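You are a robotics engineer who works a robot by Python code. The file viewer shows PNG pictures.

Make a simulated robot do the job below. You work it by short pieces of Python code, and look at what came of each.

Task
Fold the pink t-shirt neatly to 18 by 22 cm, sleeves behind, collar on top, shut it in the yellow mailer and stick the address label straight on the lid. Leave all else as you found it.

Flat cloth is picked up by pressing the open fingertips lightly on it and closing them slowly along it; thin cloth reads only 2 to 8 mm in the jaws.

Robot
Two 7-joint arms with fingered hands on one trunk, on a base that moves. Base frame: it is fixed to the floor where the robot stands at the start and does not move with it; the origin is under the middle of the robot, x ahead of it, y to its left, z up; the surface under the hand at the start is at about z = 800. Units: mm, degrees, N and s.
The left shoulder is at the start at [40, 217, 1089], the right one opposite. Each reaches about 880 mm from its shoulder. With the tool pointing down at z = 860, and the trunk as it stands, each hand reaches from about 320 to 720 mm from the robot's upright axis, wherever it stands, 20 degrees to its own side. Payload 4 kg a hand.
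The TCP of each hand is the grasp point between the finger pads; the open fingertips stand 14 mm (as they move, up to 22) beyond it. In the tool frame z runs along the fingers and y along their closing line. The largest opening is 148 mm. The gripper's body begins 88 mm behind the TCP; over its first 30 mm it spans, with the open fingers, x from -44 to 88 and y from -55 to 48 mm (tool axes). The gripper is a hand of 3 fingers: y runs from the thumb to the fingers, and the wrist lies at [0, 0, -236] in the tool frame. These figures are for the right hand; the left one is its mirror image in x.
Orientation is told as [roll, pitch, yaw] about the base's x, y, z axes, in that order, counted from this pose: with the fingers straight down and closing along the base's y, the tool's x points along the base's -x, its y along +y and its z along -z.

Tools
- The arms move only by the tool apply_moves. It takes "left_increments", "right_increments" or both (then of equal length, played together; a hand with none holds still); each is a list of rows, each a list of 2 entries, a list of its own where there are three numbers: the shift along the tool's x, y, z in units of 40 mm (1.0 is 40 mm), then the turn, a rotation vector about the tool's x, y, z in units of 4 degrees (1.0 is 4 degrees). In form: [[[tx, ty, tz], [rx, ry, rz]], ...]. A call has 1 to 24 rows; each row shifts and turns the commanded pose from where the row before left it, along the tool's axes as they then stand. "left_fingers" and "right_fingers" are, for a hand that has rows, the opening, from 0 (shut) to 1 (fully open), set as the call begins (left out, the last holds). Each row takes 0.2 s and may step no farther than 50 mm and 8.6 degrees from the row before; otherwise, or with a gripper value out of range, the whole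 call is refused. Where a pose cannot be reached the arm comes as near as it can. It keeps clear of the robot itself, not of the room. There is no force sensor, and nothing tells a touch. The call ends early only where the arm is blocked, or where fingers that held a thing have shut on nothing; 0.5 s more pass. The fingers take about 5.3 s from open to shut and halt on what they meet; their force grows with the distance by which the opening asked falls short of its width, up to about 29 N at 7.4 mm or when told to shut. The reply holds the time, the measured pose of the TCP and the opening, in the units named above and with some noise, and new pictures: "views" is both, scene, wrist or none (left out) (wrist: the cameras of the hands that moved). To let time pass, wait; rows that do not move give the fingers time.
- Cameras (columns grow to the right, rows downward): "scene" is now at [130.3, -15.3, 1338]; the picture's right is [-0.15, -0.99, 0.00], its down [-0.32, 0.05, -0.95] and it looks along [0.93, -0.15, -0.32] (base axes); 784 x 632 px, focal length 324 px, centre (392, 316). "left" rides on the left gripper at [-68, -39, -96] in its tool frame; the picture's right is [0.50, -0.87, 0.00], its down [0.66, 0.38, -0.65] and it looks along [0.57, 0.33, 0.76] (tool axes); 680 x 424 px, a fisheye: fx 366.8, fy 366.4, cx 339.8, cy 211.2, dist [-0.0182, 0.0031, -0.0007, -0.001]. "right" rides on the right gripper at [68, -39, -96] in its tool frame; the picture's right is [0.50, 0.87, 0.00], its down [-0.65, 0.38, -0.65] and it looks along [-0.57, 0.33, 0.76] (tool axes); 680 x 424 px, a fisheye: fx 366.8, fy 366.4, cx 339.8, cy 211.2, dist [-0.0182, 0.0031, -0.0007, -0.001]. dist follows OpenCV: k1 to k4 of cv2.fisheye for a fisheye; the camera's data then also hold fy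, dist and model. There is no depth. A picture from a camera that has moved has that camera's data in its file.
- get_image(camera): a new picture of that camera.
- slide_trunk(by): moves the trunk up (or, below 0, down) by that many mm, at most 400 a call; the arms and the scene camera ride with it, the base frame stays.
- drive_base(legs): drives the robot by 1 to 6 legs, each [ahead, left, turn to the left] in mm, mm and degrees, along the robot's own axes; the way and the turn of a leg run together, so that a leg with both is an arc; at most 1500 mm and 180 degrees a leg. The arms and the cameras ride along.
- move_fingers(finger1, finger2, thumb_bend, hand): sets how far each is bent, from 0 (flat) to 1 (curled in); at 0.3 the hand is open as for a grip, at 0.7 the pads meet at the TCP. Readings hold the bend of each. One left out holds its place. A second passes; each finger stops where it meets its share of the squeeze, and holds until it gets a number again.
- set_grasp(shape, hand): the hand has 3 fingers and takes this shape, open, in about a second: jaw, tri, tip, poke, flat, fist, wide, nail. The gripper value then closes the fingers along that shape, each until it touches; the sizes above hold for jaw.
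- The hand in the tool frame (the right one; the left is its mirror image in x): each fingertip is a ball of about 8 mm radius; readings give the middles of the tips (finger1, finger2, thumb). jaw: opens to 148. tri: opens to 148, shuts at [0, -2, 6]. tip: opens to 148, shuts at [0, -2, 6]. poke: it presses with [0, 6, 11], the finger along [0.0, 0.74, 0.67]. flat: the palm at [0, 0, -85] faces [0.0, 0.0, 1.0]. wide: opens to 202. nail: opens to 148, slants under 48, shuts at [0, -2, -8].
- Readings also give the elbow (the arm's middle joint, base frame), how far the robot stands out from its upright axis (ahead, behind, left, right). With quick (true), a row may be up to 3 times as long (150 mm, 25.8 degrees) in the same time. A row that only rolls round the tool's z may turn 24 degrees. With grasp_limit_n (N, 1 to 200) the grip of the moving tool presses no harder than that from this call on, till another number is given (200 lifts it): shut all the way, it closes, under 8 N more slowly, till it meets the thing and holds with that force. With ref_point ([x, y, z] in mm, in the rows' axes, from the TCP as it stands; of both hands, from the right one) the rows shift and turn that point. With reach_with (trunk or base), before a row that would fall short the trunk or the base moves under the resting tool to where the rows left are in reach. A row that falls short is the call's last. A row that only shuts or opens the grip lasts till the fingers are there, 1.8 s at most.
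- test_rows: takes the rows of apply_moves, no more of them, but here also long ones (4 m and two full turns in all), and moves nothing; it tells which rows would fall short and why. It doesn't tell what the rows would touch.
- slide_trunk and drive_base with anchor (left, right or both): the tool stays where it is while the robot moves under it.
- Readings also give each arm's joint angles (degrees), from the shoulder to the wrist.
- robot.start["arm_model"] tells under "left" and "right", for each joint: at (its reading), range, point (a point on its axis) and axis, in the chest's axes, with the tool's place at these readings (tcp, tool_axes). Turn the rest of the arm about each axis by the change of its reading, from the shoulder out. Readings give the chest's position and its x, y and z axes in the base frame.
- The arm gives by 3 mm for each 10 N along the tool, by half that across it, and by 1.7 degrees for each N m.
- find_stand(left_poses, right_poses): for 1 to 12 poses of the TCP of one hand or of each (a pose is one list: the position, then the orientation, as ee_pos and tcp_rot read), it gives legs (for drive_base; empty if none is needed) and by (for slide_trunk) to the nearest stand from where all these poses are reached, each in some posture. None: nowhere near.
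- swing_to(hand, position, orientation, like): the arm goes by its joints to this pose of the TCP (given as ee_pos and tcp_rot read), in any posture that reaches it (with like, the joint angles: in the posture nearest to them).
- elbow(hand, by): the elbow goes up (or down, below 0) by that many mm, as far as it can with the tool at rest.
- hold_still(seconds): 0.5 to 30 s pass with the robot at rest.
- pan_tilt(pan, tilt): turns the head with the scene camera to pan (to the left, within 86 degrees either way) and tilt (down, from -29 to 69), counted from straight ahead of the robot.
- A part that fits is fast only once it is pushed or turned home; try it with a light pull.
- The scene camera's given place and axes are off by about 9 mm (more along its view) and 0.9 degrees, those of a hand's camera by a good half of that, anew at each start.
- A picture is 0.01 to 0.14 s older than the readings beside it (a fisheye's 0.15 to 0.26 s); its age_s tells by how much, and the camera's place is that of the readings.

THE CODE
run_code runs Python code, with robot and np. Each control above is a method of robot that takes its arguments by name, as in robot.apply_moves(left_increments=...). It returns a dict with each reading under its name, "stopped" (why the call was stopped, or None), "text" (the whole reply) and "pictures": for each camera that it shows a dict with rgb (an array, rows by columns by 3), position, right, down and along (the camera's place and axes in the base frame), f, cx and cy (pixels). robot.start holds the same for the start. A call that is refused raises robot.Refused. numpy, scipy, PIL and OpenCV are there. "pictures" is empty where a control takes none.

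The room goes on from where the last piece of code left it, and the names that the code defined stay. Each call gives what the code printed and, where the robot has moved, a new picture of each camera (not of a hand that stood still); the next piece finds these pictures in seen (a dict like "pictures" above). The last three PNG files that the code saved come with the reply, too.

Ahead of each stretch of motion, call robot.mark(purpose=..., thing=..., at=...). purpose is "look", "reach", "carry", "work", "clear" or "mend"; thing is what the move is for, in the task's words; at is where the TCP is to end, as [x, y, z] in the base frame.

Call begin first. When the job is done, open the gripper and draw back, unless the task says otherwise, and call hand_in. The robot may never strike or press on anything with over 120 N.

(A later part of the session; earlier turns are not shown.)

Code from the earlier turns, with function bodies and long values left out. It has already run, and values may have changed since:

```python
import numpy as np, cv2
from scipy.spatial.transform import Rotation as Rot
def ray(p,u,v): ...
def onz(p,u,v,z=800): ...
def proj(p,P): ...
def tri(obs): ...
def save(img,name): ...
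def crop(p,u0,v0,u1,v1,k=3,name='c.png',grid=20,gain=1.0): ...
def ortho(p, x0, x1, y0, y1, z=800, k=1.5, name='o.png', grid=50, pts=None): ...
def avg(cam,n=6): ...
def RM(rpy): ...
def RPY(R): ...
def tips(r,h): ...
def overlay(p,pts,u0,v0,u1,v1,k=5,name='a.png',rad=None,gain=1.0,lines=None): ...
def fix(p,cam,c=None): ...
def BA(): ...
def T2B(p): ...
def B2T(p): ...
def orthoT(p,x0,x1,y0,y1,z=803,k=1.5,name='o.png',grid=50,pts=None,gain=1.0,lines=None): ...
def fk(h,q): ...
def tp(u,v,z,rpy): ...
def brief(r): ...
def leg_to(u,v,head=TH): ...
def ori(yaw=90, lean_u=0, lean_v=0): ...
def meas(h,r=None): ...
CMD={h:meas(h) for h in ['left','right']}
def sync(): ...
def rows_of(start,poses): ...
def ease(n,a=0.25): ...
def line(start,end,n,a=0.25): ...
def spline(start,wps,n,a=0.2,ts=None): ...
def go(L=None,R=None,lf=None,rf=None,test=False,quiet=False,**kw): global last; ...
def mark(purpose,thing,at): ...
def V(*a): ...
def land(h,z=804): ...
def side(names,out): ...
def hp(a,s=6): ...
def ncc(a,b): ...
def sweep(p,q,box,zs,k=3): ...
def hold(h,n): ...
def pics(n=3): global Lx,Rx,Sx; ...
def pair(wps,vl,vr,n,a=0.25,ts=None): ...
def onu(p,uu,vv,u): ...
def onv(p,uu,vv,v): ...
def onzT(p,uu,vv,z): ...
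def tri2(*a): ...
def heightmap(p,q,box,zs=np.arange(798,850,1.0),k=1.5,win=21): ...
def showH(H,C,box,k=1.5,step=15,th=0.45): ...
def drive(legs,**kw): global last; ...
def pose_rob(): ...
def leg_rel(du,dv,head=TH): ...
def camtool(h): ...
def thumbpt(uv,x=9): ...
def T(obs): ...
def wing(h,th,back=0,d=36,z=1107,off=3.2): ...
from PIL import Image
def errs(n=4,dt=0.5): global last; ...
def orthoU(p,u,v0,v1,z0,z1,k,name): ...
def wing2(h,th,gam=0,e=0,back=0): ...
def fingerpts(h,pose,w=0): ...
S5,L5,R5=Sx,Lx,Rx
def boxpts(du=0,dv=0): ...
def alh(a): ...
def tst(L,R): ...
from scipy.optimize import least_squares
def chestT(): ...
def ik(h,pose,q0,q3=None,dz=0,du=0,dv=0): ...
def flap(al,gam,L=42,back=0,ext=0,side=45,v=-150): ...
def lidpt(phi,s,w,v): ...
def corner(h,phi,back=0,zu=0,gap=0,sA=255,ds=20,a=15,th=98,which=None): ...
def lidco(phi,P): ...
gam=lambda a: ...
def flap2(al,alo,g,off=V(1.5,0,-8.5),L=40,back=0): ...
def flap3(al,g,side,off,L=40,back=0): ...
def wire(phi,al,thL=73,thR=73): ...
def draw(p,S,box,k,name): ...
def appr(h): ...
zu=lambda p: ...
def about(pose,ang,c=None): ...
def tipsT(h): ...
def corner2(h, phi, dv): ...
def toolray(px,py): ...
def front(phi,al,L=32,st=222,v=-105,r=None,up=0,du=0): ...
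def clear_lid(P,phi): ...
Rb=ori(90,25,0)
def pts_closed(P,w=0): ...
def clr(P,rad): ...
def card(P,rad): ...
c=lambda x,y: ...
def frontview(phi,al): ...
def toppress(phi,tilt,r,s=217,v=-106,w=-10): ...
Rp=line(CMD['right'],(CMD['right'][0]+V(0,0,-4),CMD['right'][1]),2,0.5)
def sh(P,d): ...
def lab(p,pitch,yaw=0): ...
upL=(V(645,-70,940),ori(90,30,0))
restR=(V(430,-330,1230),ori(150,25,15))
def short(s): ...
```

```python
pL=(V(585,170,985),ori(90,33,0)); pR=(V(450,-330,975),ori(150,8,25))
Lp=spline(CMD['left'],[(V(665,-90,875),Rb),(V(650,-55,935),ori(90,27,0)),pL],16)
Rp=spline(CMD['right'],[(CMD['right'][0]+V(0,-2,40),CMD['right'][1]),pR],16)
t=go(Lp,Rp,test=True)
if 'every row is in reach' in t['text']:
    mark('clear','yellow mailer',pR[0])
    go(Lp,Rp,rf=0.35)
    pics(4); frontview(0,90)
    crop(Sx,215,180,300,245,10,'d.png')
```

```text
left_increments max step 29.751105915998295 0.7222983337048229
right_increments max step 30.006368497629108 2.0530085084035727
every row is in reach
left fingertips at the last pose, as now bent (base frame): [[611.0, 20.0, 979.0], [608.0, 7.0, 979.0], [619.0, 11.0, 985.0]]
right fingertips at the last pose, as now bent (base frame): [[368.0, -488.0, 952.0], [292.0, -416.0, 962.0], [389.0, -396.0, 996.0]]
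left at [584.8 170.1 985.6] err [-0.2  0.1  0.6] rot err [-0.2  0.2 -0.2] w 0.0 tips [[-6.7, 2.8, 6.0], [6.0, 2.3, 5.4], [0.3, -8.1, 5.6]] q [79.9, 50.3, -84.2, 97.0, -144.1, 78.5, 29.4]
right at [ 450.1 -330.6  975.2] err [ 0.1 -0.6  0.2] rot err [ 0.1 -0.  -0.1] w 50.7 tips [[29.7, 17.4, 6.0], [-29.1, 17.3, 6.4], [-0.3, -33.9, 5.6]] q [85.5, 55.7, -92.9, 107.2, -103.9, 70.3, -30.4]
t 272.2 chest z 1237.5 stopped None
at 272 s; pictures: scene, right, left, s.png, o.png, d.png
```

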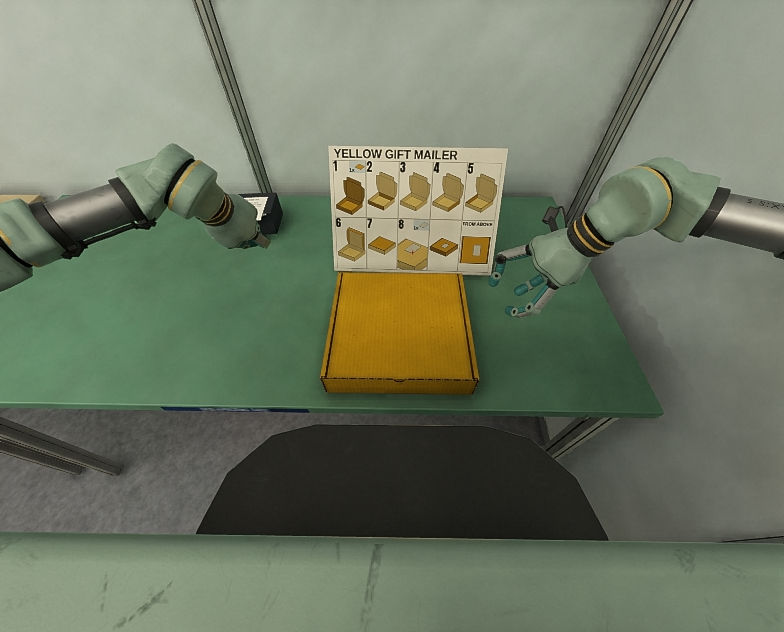

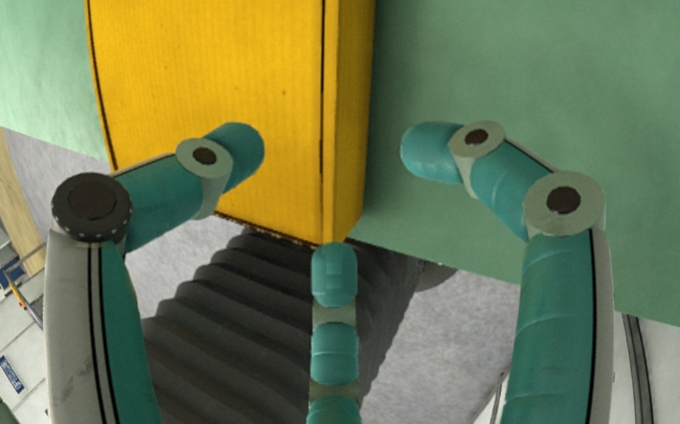

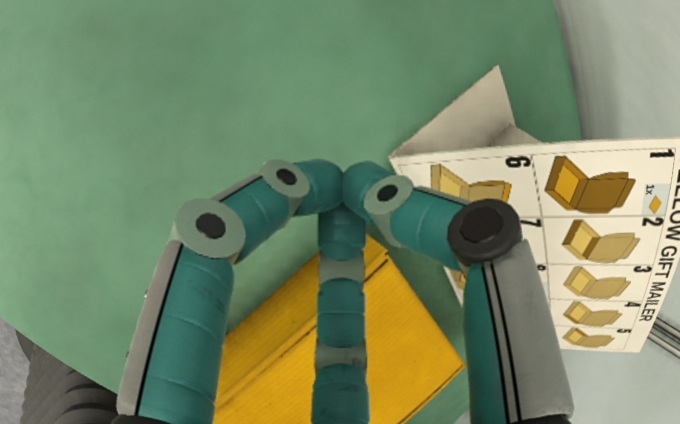

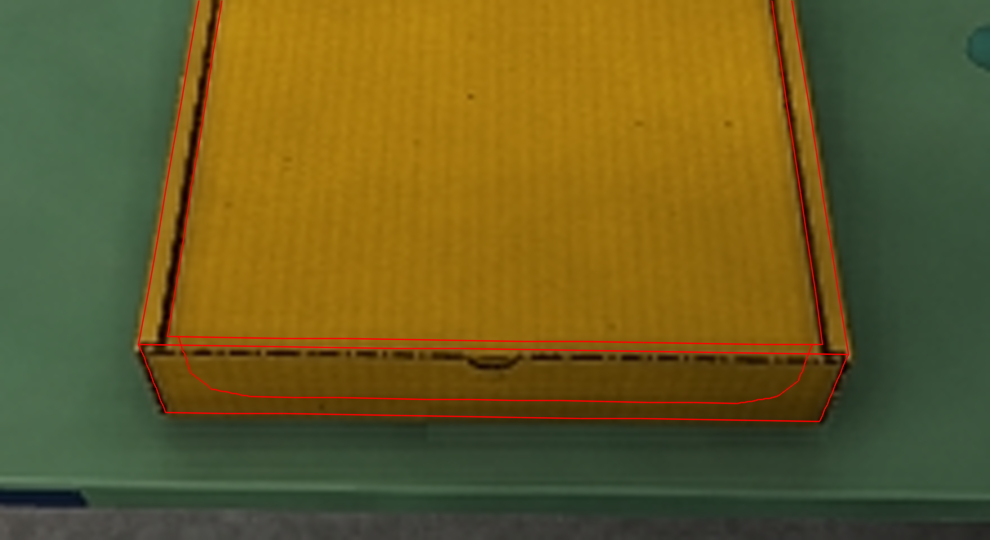

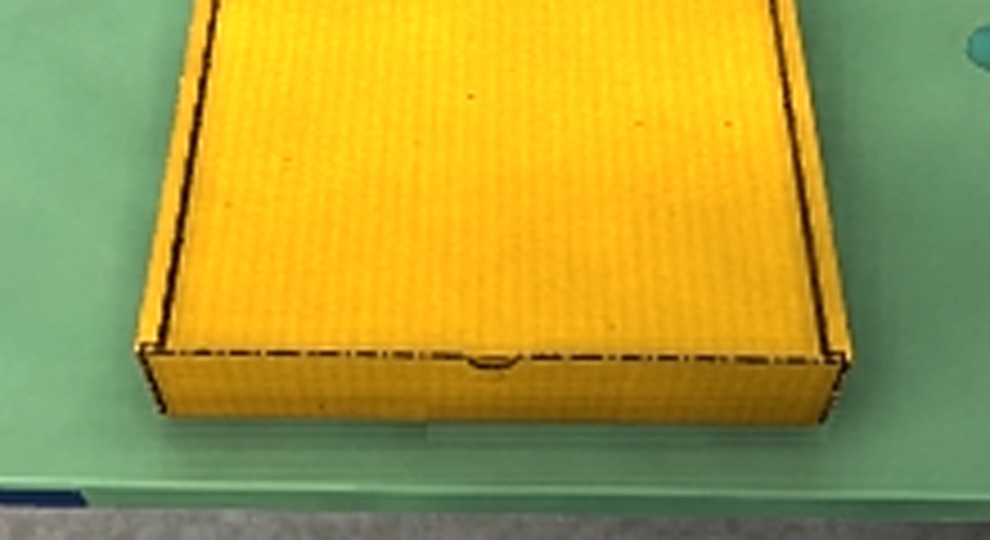

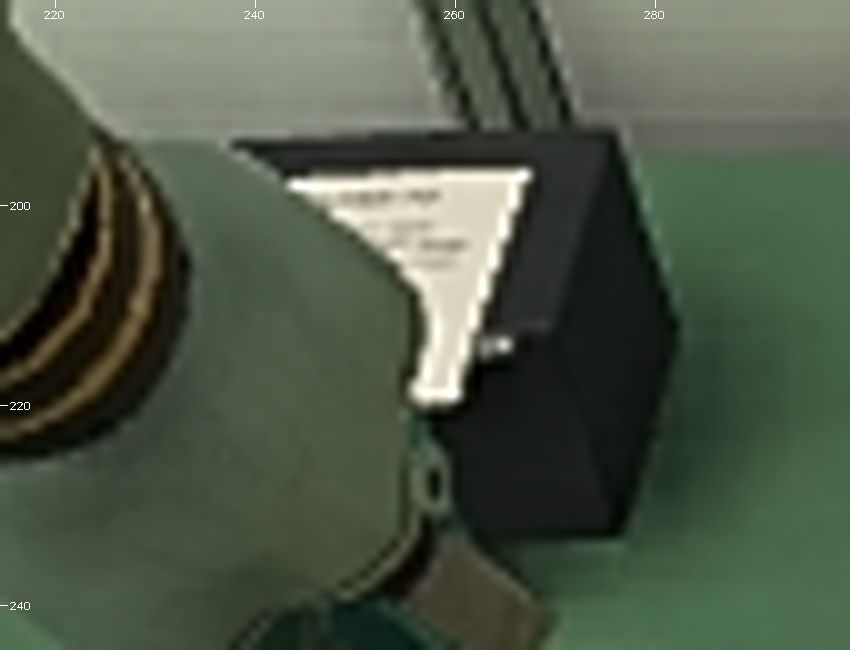

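```python
S6=Sx
mark('reach','address label',V(822,305,875))
last=robot.slide_trunk(by=-280,anchor='both'); brief(last); 
for h in CMD: print(h,meas(h)[0]-CMD[h][0])
sync(); pics(4); S7=Sx
x,y=proj(S7,T2B(V(866,305,875)))[0]; print(x,y)
crop(S7,int(x)-50,int(y)-35,int(x)+50,int(y)+55,9,'d.png',grid=10)
x,y=proj(S5,T2B(V(866,305,875)))[0]; print(x,y)
crop(S5,int(x)-40,int(y)-30,int(x)+45,int(y)+35,11,'e.png',grid=10)
```

```text
left [585.  170.1 986.1] [-32.8, 0.2, 74.8] w 0.0 q [112.9, 43.9, -84.6, 82.8, -130.1, 105.5, 5.0] elb [ 245.4  320.4 1073. ]
right [ 449.5 -330.9  976. ] [-25.8, -5.4, 136.2] w 50.7 q [117.8, 49.2, -88.8, 93.0, -92.3, 104.5, -43.3] elb [ 220.2 -601.5 1082. ]
robot [ -51.4 -131.2] -14.6 chest z 958.7 t 276.9 stopped None
left [0.  0.1 1.1]
right [-0.5 -0.9  1. ]
207.06142625560645 97.55435737365494
237.74587373611496 231.42016435170657
at 277 s; pictures: scene, d.png, e.png
```

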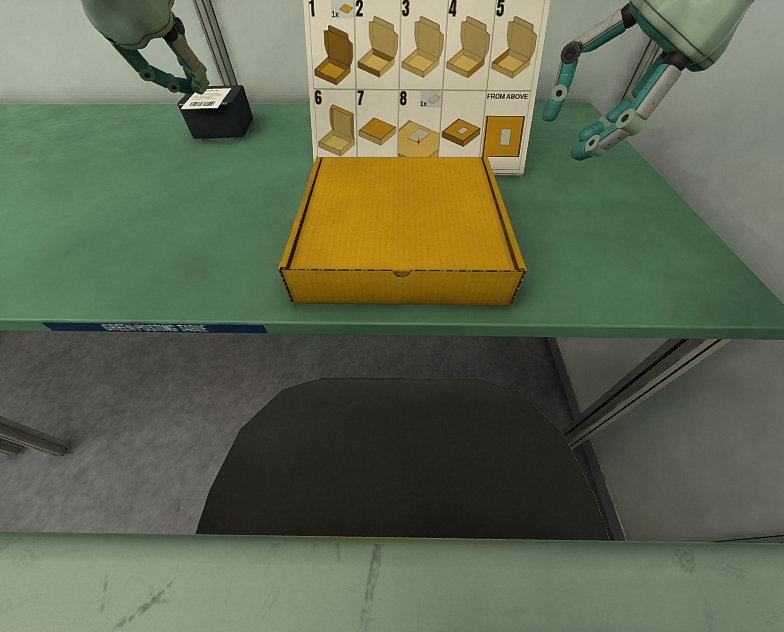

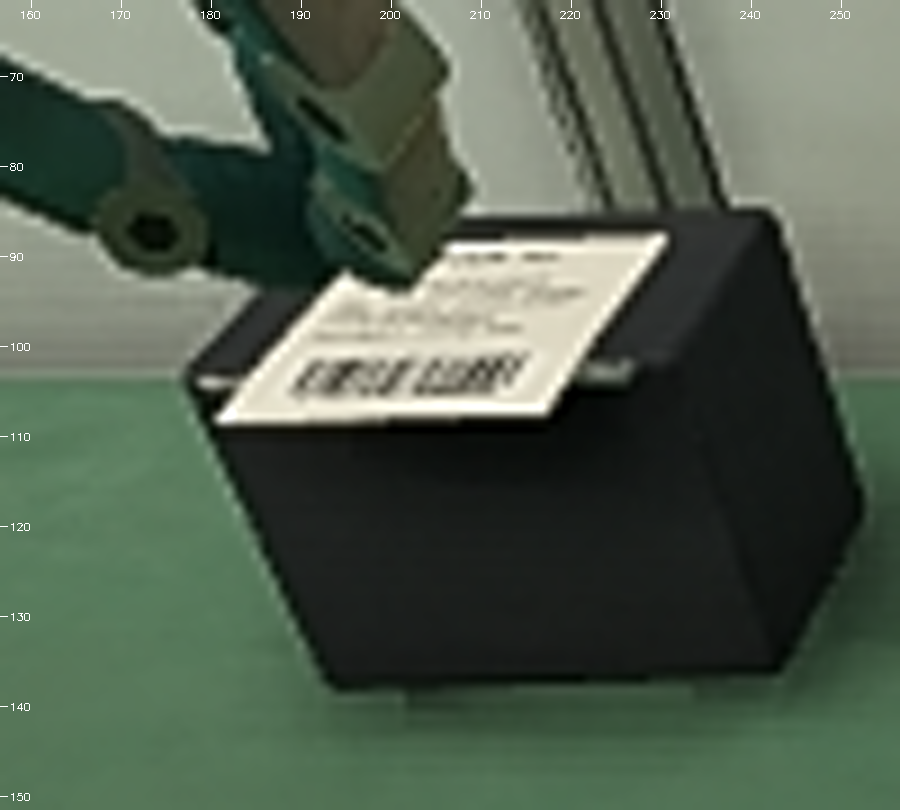

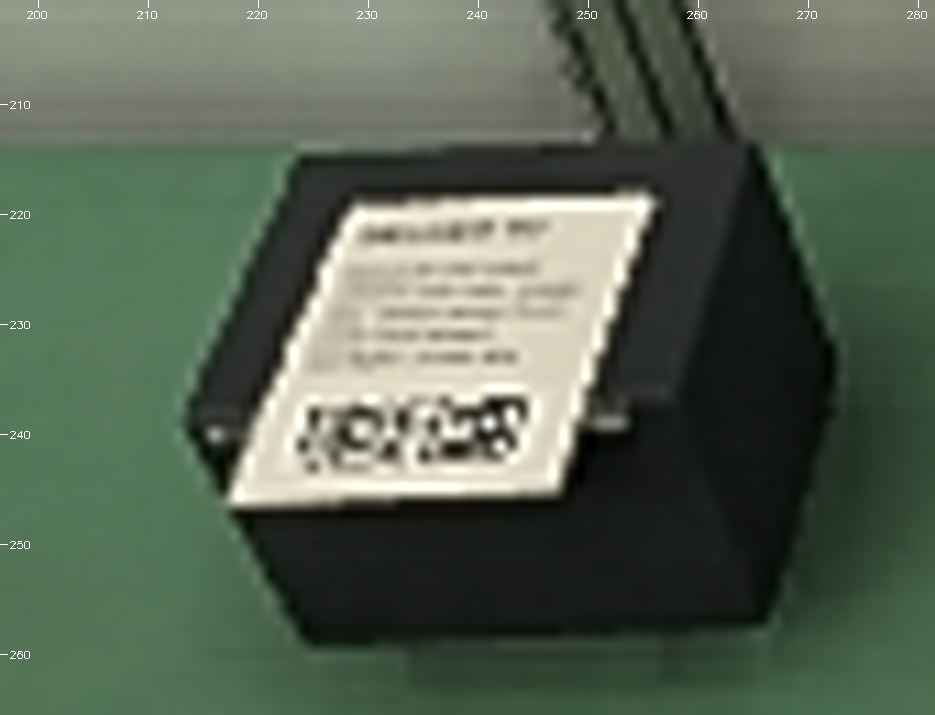

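```python
FLp=[(S7,180,108.4),(S5,216.6,246.2)]; FRp=[(S7,217.2,107.3),(S5,247.1,245.0)]; BRp=[(S7,230.6,87.0),(S5,255.9,217.8)]
for n,o in (('FL',FLp),('FR',FRp),('BR',BRp)): print(n,T(o))
print('BL',onzT(S5,228,218.7,877))
print('disp FR top',T([(S7,231.5,102),(S5,257.5,237)]),'FR bottom',onzT(S7,243.5,136,801),onzT(S5,266,257,801),'FL bottom',onzT(S7,193,138,801),onzT(S5,224,259,801))
print('bar',T([(S7,226,103),(S5,253,238.5)]))
for d in ((0,0,0),(40,0,0),(70,0,0)):
  for pit in (10,20):
    path=[sh(lab((740,300,900),pit,4),d),sh(lab((824,305,875),pit,4),d),sh(lab((700,305,900),pit,4),d)]
    print('pick',d,pit,short(tst(path,None)))
```

```text
FL (array([805.5, 340.8, 874.7]), [0.4, 0.4])
FR (array([810.4, 262.8, 874.8]), [0.4, 0.4])
BR (array([923.8, 270.4, 877.7]), [0.4, 0.4])
BL [920.3 348.6 877. ]
disp FR top (array([845.5, 245.2, 873. ]), [1.1, 1.1]) FR bottom [848.7 245.4 801. ] [847.6 247.1 801. ] FL bottom [838.6 362.7 801. ] [838.8 364.3 801. ]
bar (array([838.8, 255.1, 873.3]), [1.2, 1.2])
pick (0, 0, 0) 10 left : row 3 (row 3: joint 5 at its end ; short by 19.0 mm and 0.0 degrees; another posture of the arm reaches the last pose; )
pick (0, 0, 0) 20 left : row 2 (row 2: the arm is stretched; short by 4.0 mm and 0.0 degrees; another posture of the arm reaches the last pose; )
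pick (40, 0, 0) 10 left : row 1, 3 (row 1: joint 5 at its end ; short by 13.0 mm and 3.0 degrees; another posture of the arm reaches the last pose; )
pick (40, 0, 0) 20 every row is in reach
pick (70, 0, 0) 10 left : row 1, 2, 3 (row 1: joint 5 at its end ; short by 19.0 mm and 5.0 degrees; another posture of the arm reaches the last pose; )
pick (70, 0, 0) 20 every row is in reach
at 277 s; pictures: scene
```

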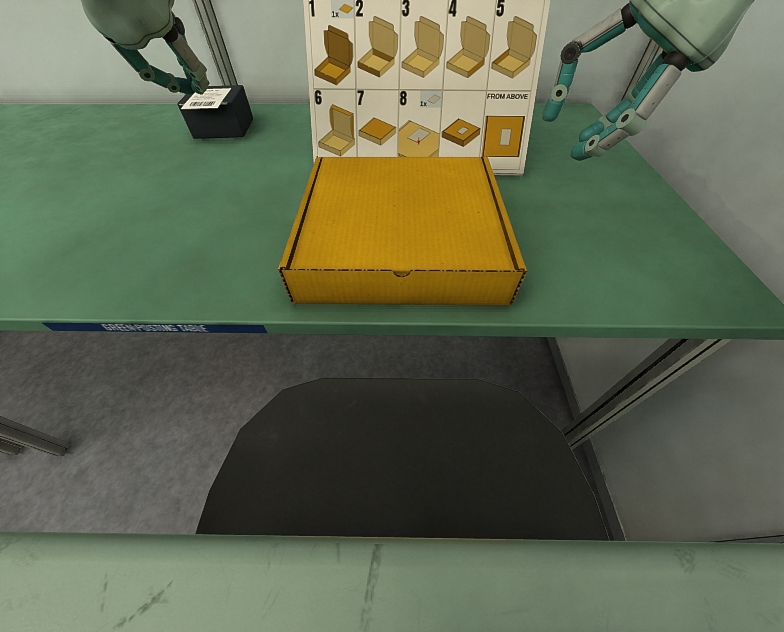

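```python
LY=3.7; ldir=V(np.cos(np.radians(LY)),np.sin(np.radians(LY)),0); LE=V(808,301.8,875)
def pick(b,dz=0,pit=16): 
    p=LE+ldir*(b-6*np.cos(np.radians(pit)))+V(0,0,-2.7*np.cos(np.radians(pit))+6*np.sin(np.radians(pit))+dz)
    return lab(p,pit,LY)
pre=pick(-30,-2,17)
Lp=spline(CMD['left'],[lab((705,272,915),30,LY),pre],16)
print(short(tst(Lp+[pick(14,-2),pick(14),pick(-20,6,18),pick(-70,25,26)],None)))
t=go(Lp,None,test=True)
if 'every row is in reach' in t['text']:
    go(Lp,None,lf=0.27)
    pics(4)
    LAB=[[V(805.5,340.8,874.7),V(810.4,262.8,874.8),V(923.8,270.4,877.5),V(919,348.4,877.5),V(805.5,340.8,874.7)]]
    draw(Lx,LAB,(150,0,600,330),2.6,'l.png')
```

```text
every row is in reach
left_increments max step 19.11512751185909 2.9732332374311343
every row is in reach
left fingertips at the last pose, as now bent (base frame): [[830.0, 97.0, 869.0], [828.0, 84.0, 869.0], [832.0, 89.0, 879.0]]
left at [772.5 300.8 873. ] err [0.1 1.3 0.8] rot err [ 0.4 -0.4  0.1] w 40.1 tips [[-24.9, 14.3, 6.0], [25.5, 14.3, 6.3], [0.3, -27.7, 6.2]] q [77.8, 43.0, -66.0, 59.0, -148.1, 34.5, 25.4]
t 280.7 chest z 958.7 stopped None
at 281 s; pictures: scene, left, l.png
```

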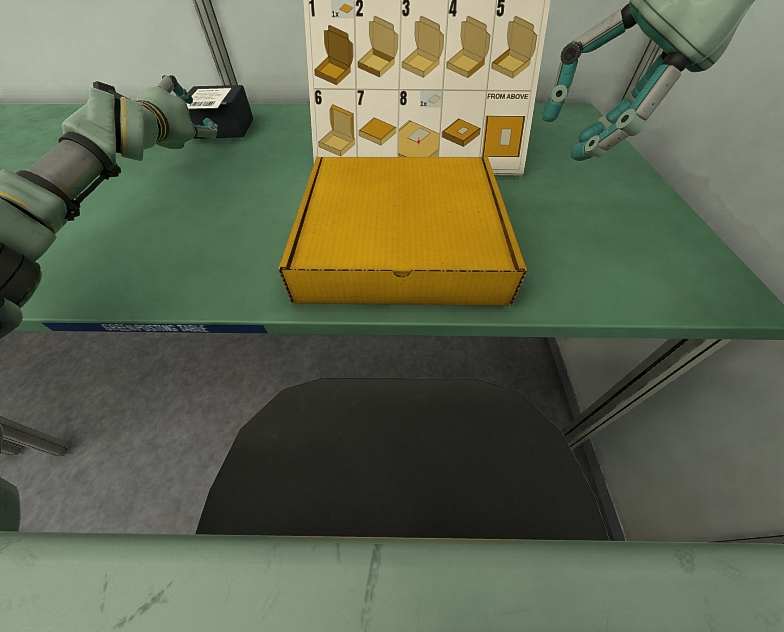

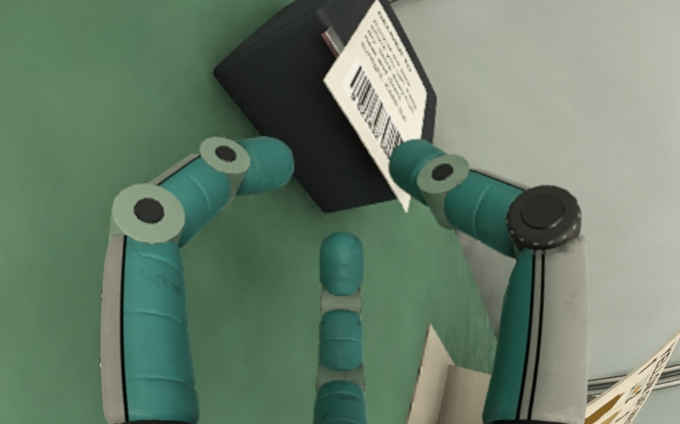

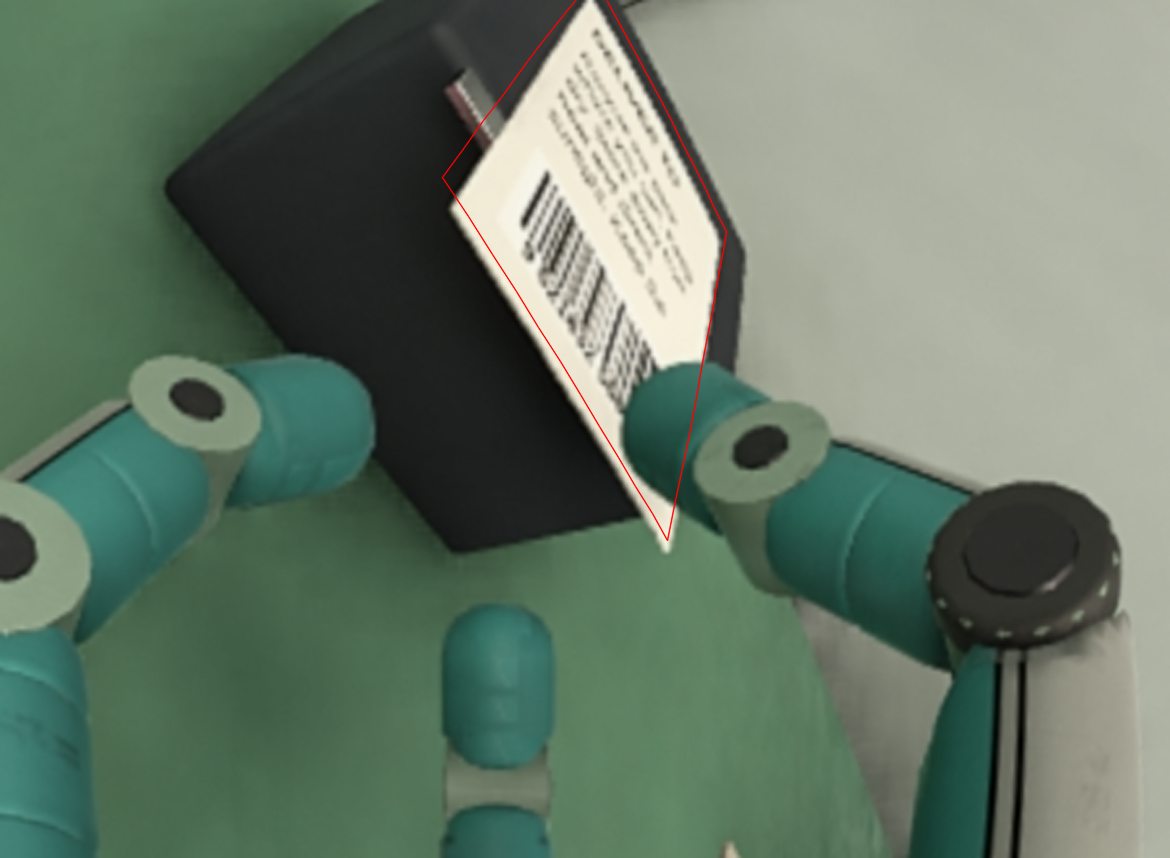

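```python
L8=Lx; c=lambda x,y:(150+x/2.6-0.5,y/2.6-0.5)
obs=[(L8,0,c(449,207),2),(L8,1,c(668,555),2),(L8,2,c(725,240),2),(L8,3,c(592,-6),1),
     (S7,0,(180.4,108.4),1),(S7,1,(217.2,107.3),1),(S7,2,(230.4,87.2),1),(S5,0,(216.9,246.2),1),(S5,1,(247.0,245.0),1),(S5,2,(255.7,218),1),(S5,3,(228.2,218.8),1)]
def rect(x):
    u,v,z,yaw,w,l=x[:6]; d=V(np.cos(np.radians(yaw)),np.sin(np.radians(yaw)),0); n=V(-d[1],d[0],0); e=V(u,v,z)
    return np.array([e+n*w/2,e-n*w/2,e-n*w/2+d*l,e+n*w/2+d*l])
def res(x):
    C=rect(x); r=[]
    for p,i,px,wt in obs:
        off=V(*x[6:9]) if p is not L8 else 0
        r+=list((proj(p,T2B(C[i]+off))[0]-px)*wt/2)
    return np.r_[r,np.array(x[6:9])*0.25]
s=least_squares(res,[808,302,875,3.7,78,114,0,0,0]); print(np.round(s.x,1),np.round(s.fun,1))
```

```text
[804.3 299.5 875.4   3.4  75.5 116.7   0.6   0.9   0.9] [ 0.7 -0.6  0.2  0.8 -1.7 -0.3  0.2  0.2 -0.2 -0.2 -0.5 -0.1  0.3  0.3  0.1  0.1 -0.1  0.1  0.4  0.1  0.5  0.2  0.1  0.2  0.2]
at 281 s; pictures: none, as the robot has not moved
```

```python
LY=3.4; ldir=V(np.cos(np.radians(LY)),np.sin(np.radians(LY)),0); LE=V(804.3,299.5-1.2,875.4-0.8)
Lp=line(CMD['left'],pick(14,-1.5),6,0.3)
go(Lp,None)
go(line(CMD['left'],pick(14,0),3,0.4)+[pick(14,0)]*4,None,lf=0,grasp_limit_n=12)
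last=robot.hold_still(seconds=0.8); print(last['left_width'],last['left_fingertips'])
pics(3); crop(Lx,200,0,560,330,3,'l.png')
```

```text
left at [812.7 300.  873.1] err [0.1 1.2 0.9] rot err [ 0.2 -0.2  0.3] w 40.1 tips [[-24.9, 14.3, 6.0], [25.5, 14.3, 6.3], [0.3, -27.7, 6.2]] q [81.6, 33.6, -67.5, 38.4, -130.7, 25.2, 10.0]
t 283.3 chest z 958.7 stopped None
left at [813.  300.8 874.6] err [0.4 2.  0.9] rot err [ 0.2 -0.3  0.4] w 0.0 tips [[-6.5, 3.2, 5.3], [5.9, 3.5, 4.7], [-0.4, -7.4, 6.4]] q [81.8, 33.6, -67.5, 38.3, -130.6, 25.2, 9.8]
t 286.5 chest z 958.7 stopped None
0.0 [[-6.5, 3.2, 5.3], [5.9, 3.5, 4.7], [-0.4, -7.4, 6.4]]
at 287 s; pictures: scene, left, l.png
```

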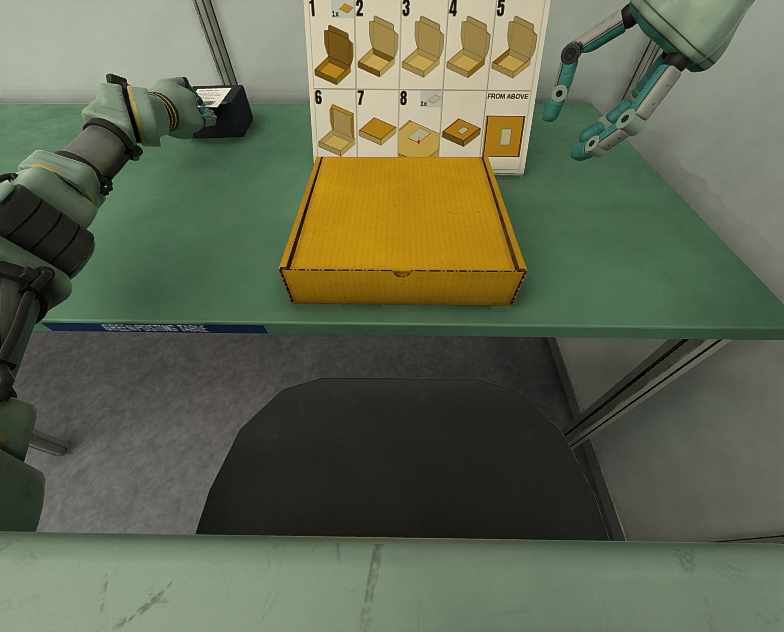

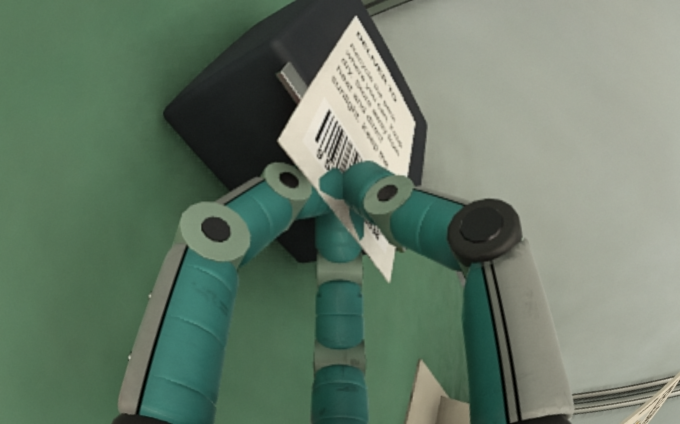

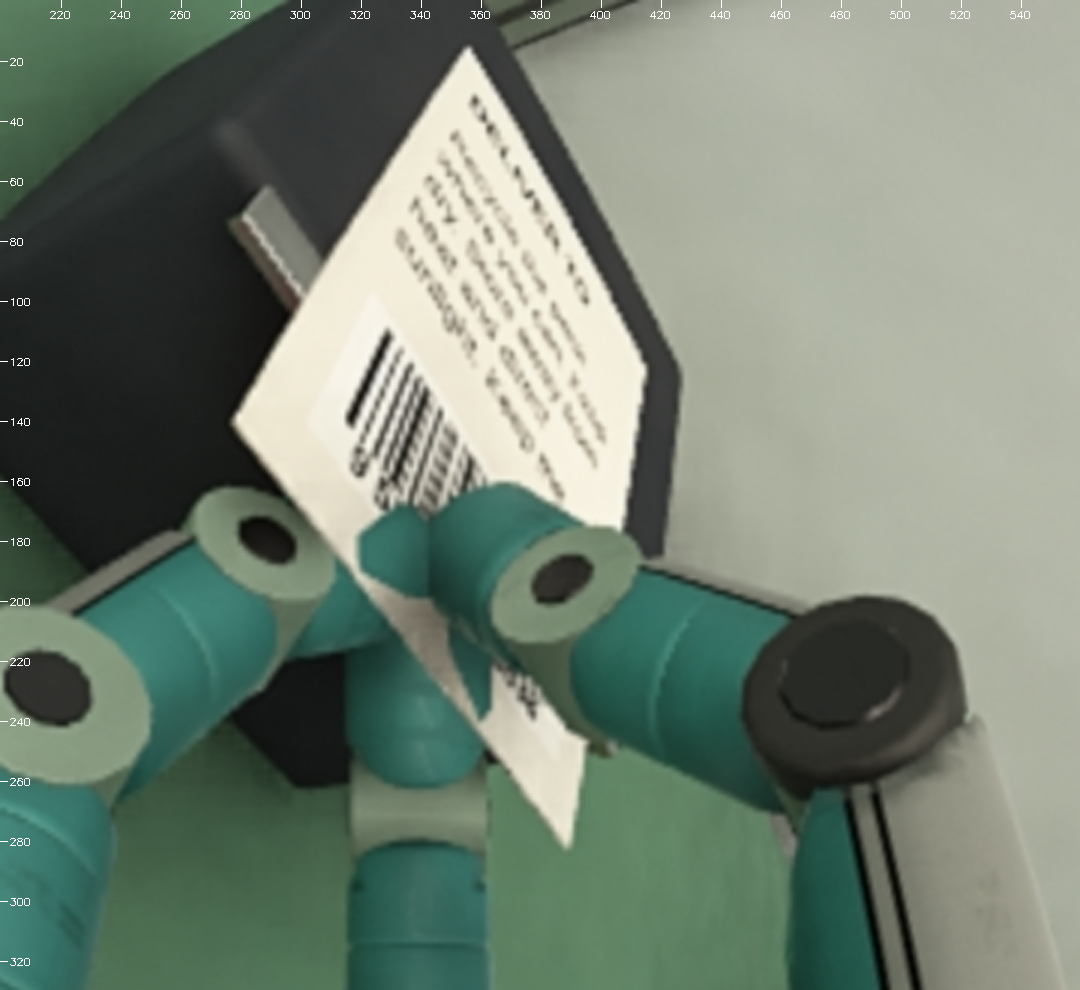

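```python
Lp=spline(CMD['left'],[pick(-5,4,16),pick(-45,16,17)],9,0.35)
print(short(tst(Lp,None)))
mark('carry','address label',V(432,-128,885))
go(Lp,None)
pics(3); crop(Lx,200,0,560,330,3,'l.png'); crop(Sx,150,60,270,150,8,'s.png')
```

```text
every row is in reach
left at [752.2 296.  890.6] err [-1.4  0.7  0.8] rot err [ 0.3 -0.3  0.1] w 0.0 tips [[-5.3, 3.3, 5.7], [4.8, 3.6, 5.1], [-0.4, -7.4, 6.4]] q [79.1, 47.0, -67.5, 67.4, -151.2, 39.5, 29.0]
t 289.8 chest z 957.3 stopped None
at 290 s; pictures: scene, left, l.png, s.png
```

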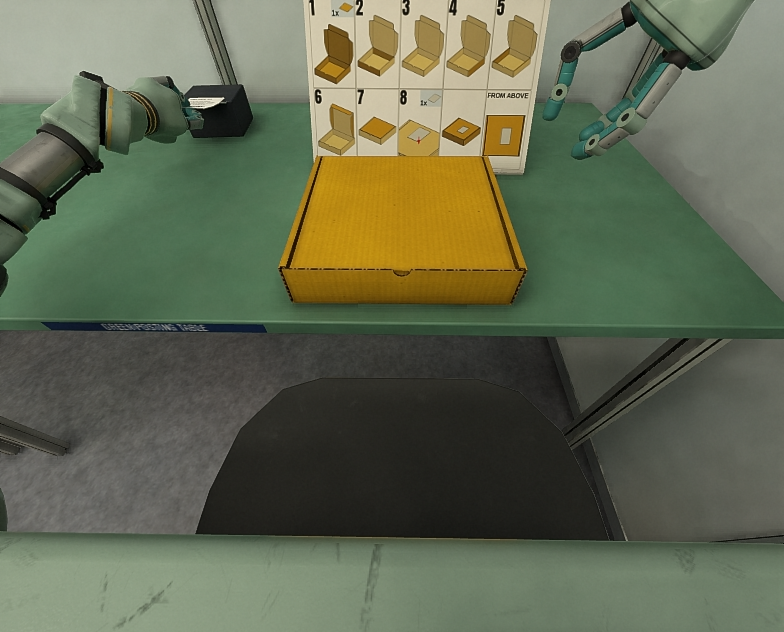

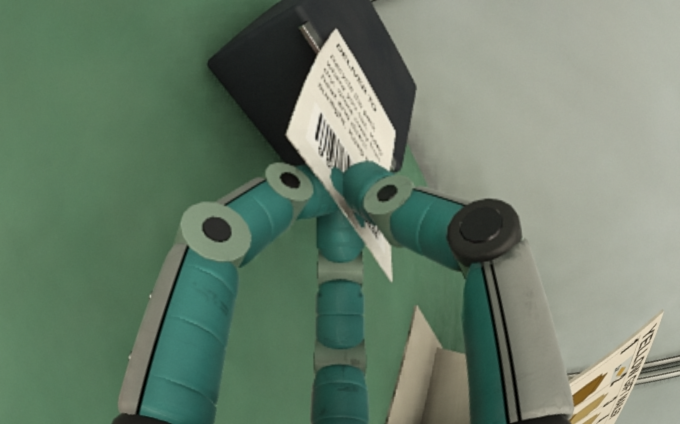

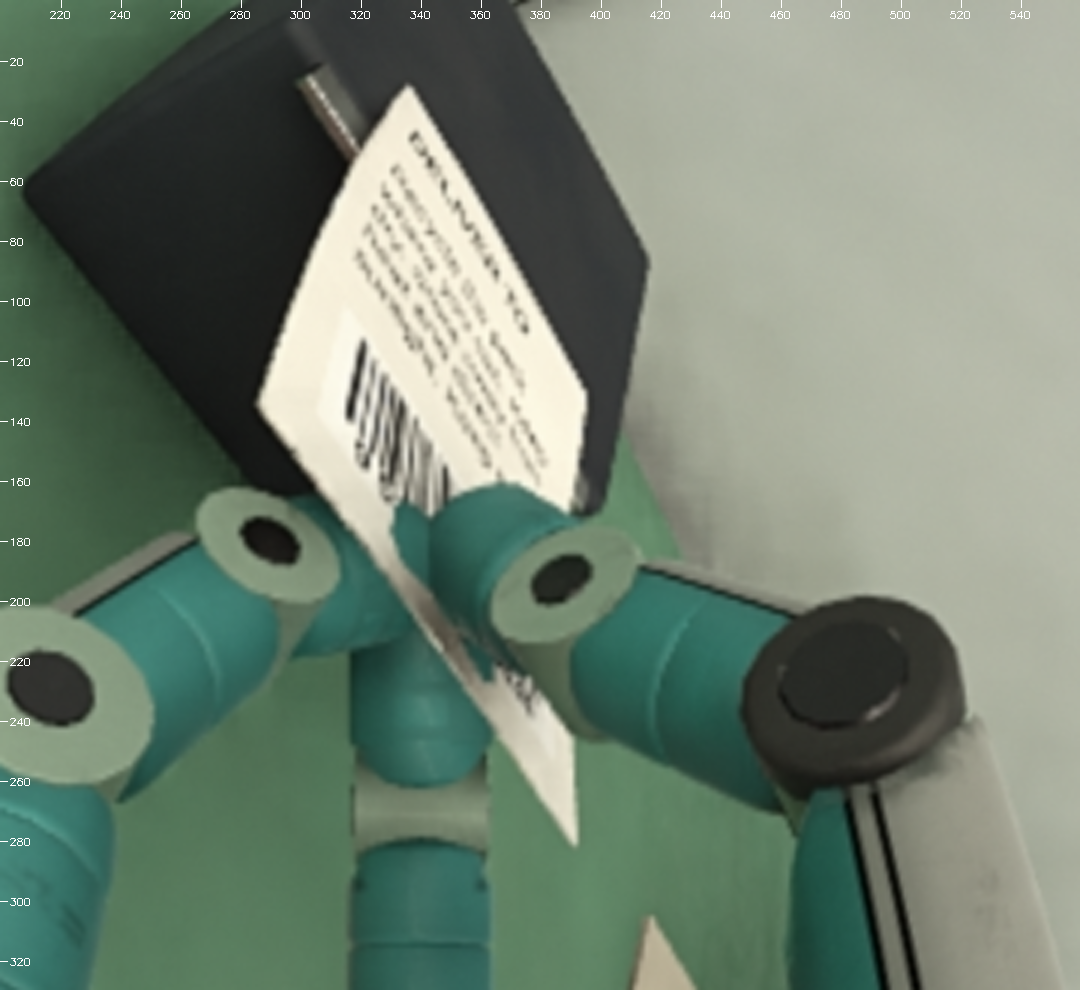

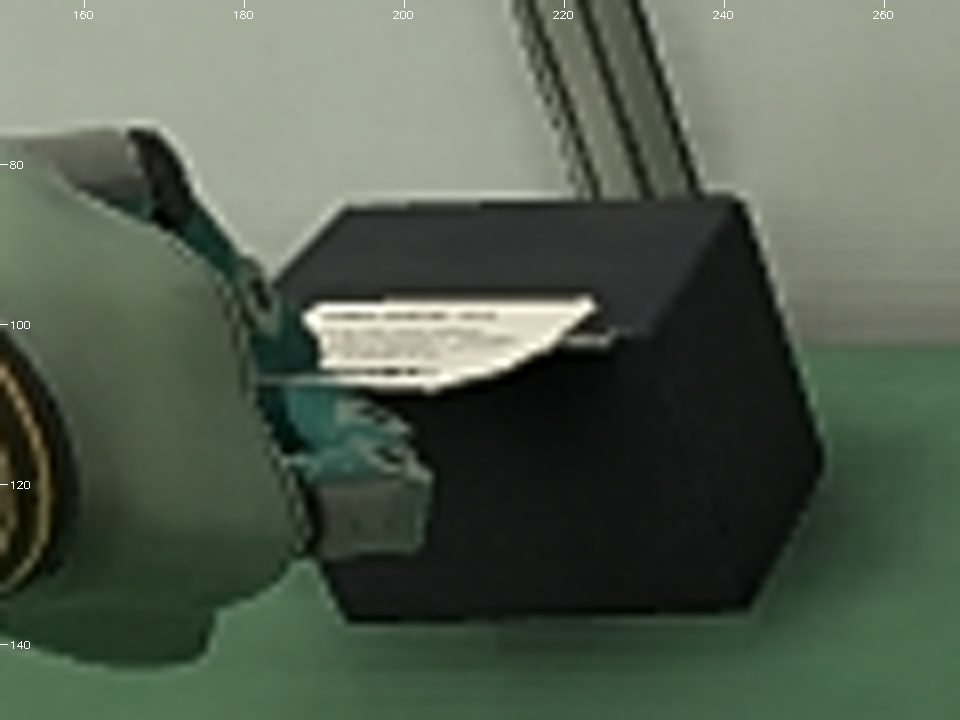

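```python
for pit in (22,28):
    Lp=spline(CMD['left'],[lab((680,280,930),20,3),lab((540,130,985),24,0),lab((432,-122,985),pit,0)],24,0.22)
    print(pit,short(tst(Lp+[lab((432,-128,890),pit,0)],None)))
t=go(Lp,None,test=True)
```

```text
Traceback (most recent call last):
  File "code128", line 3, in <module>
    print(pit,short(tst(Lp+[lab((432,-128,890),pit,0)],None)))
                    ~~~^^^^^^^^^^^^^^^^^^^^^^^^^^^^^^^^^^^^^
  File "code88", line 5, in tst
    t=robot.test_rows(**args)['text']
      ~~~~~~~~~~~~~~~^^^^^^^^
Refused: the rows must be a list of 1 to 24 entries
at 290 s; pictures: none, as the robot has not moved
```

```python
for pit in (22,28):
    Lp=spline(CMD['left'],[lab((680,280,930),20,3),lab((540,130,985),24,0),lab((432,-122,985),pit,0)],20,0.22)
    print(pit,short(tst(Lp+[lab((432,-128,930),pit,0),lab((432,-128,890),pit,0)],None)))
```

```text
22 every row is in reach
28 every row is in reach
at 290 s; pictures: scene
```

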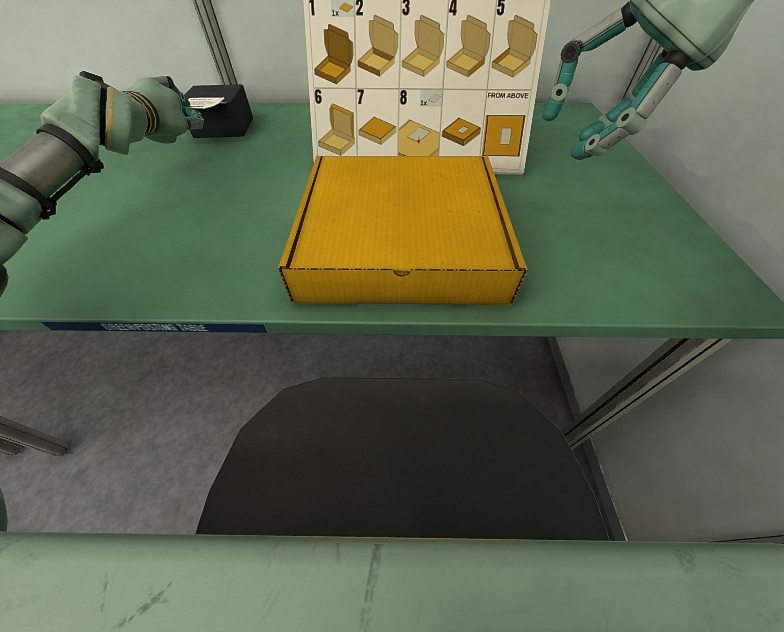

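```python
Lp=spline(CMD['left'],[lab((680,280,930),19,3),lab((540,130,985),22,0),lab((432,-124,980),23,0)],24,0.22)
go(Lp,None)
last=robot.hold_still(seconds=1.0)
pics(4); crop(Lx,150,0,560,330,2.8 if False else 3,'l.png'); Image.fromarray(Rx['rgb'].astype(np.uint8)).save('r.png')
```

```text
left at [ 432.2 -124.1  977.7] err [ 0.2 -0.1 -2.3] rot err [ 0.3 -0.4  0.1] w 0.0 tips [[-5.3, 3.3, 5.7], [4.8, 3.6, 5.1], [-0.4, -7.4, 6.4]] q [135.5, 8.5, -108.2, 131.7, -155.3, 108.8, 91.7]
t 295.8 chest z 956.5 stopped None
at 297 s; pictures: scene, left, l.png, r.png
```

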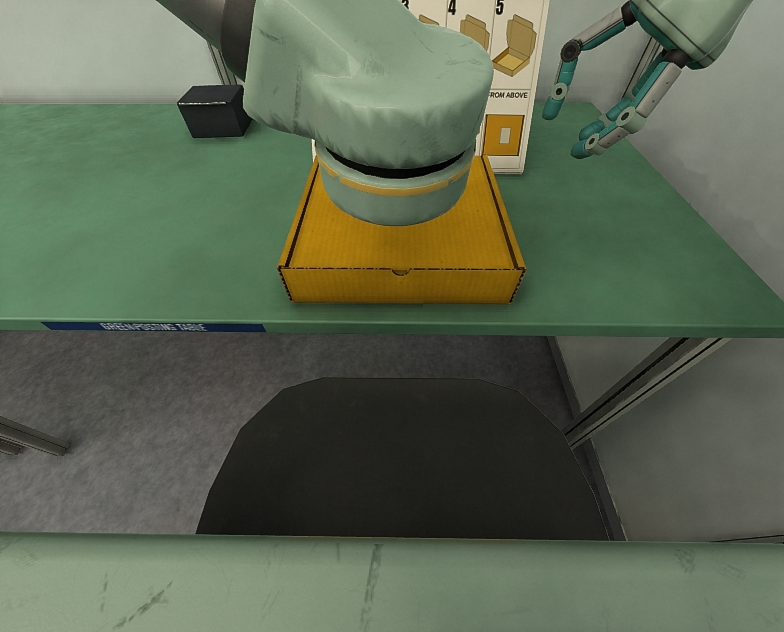

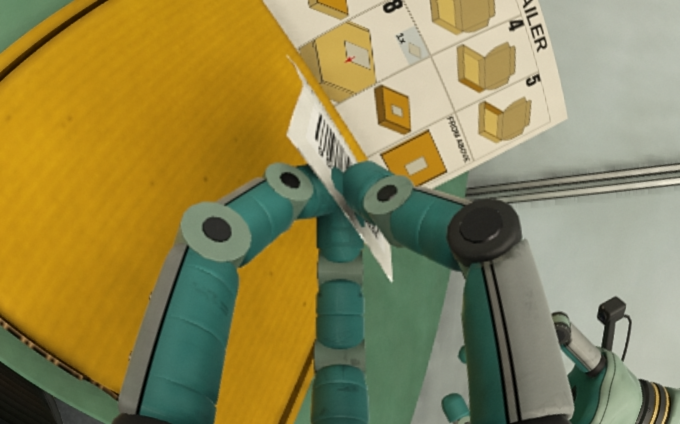

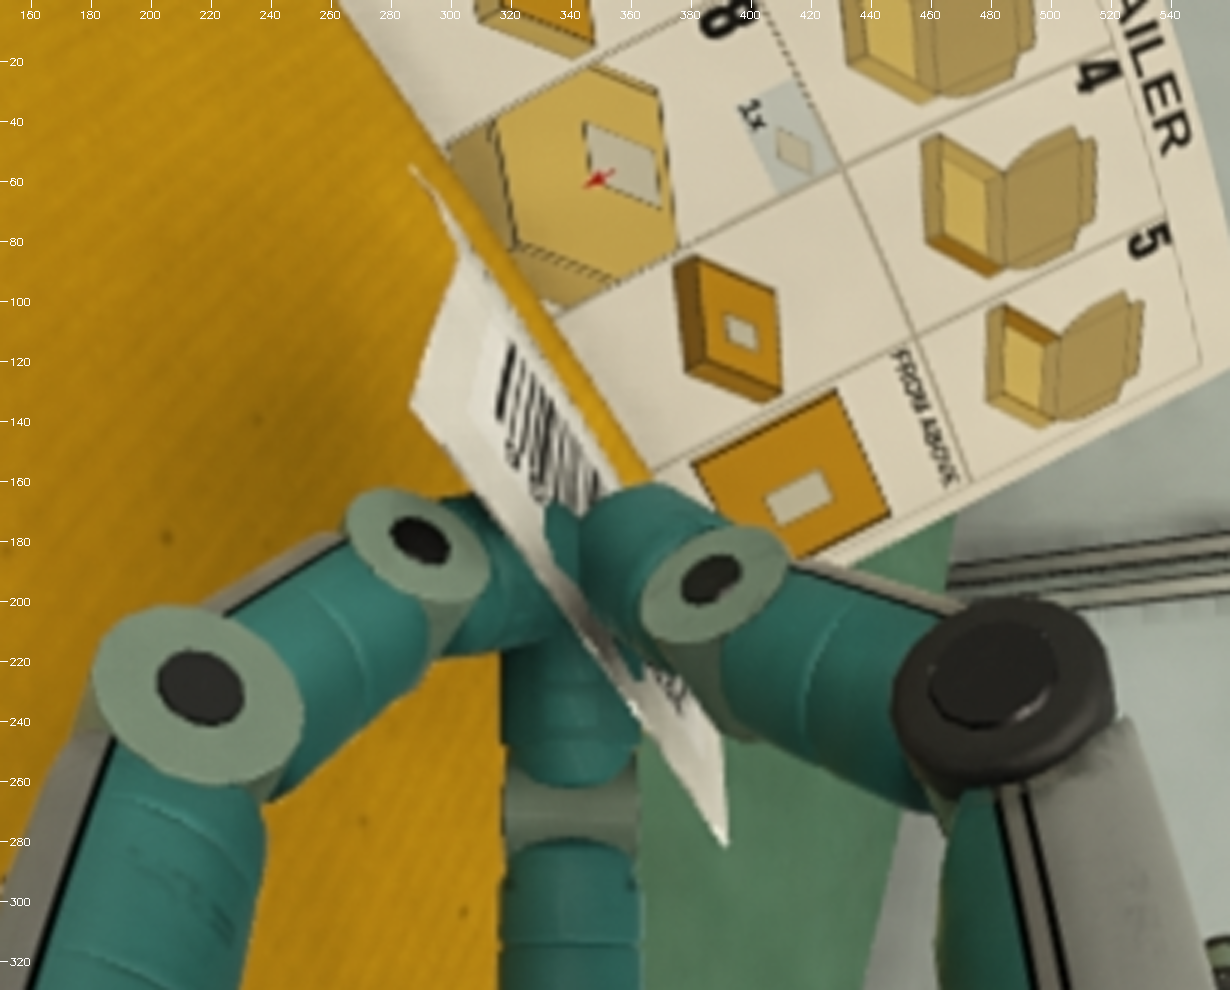

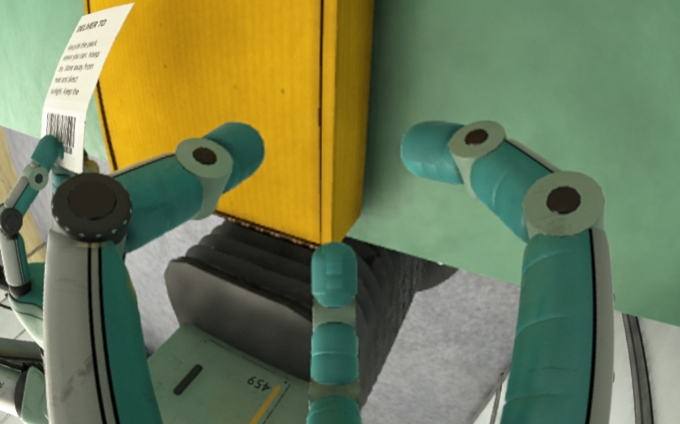

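```python
L9,R9=Lx,Rx
crop(R9,20,0,170,200,6,'r.png',grid=10)
print('far L',T([(L9,286.5,54.5),(R9,86,15)]))
print('near R',T([(L9,392,281),(R9,82,178)]))
orthoT(S7,315,640,45,-300,866,3,'o.png',20) if False else None
crop(S7,270,145,540,315,4,'s.png',grid=10)
```

```text
far L (array([521.3, -88.7, 921.9]), [1.7, 1.7])
near R (array([ 423.1, -161.7,  982.4]), [1.7, 1.7])
at 297 s; pictures: r.png, s.png
```

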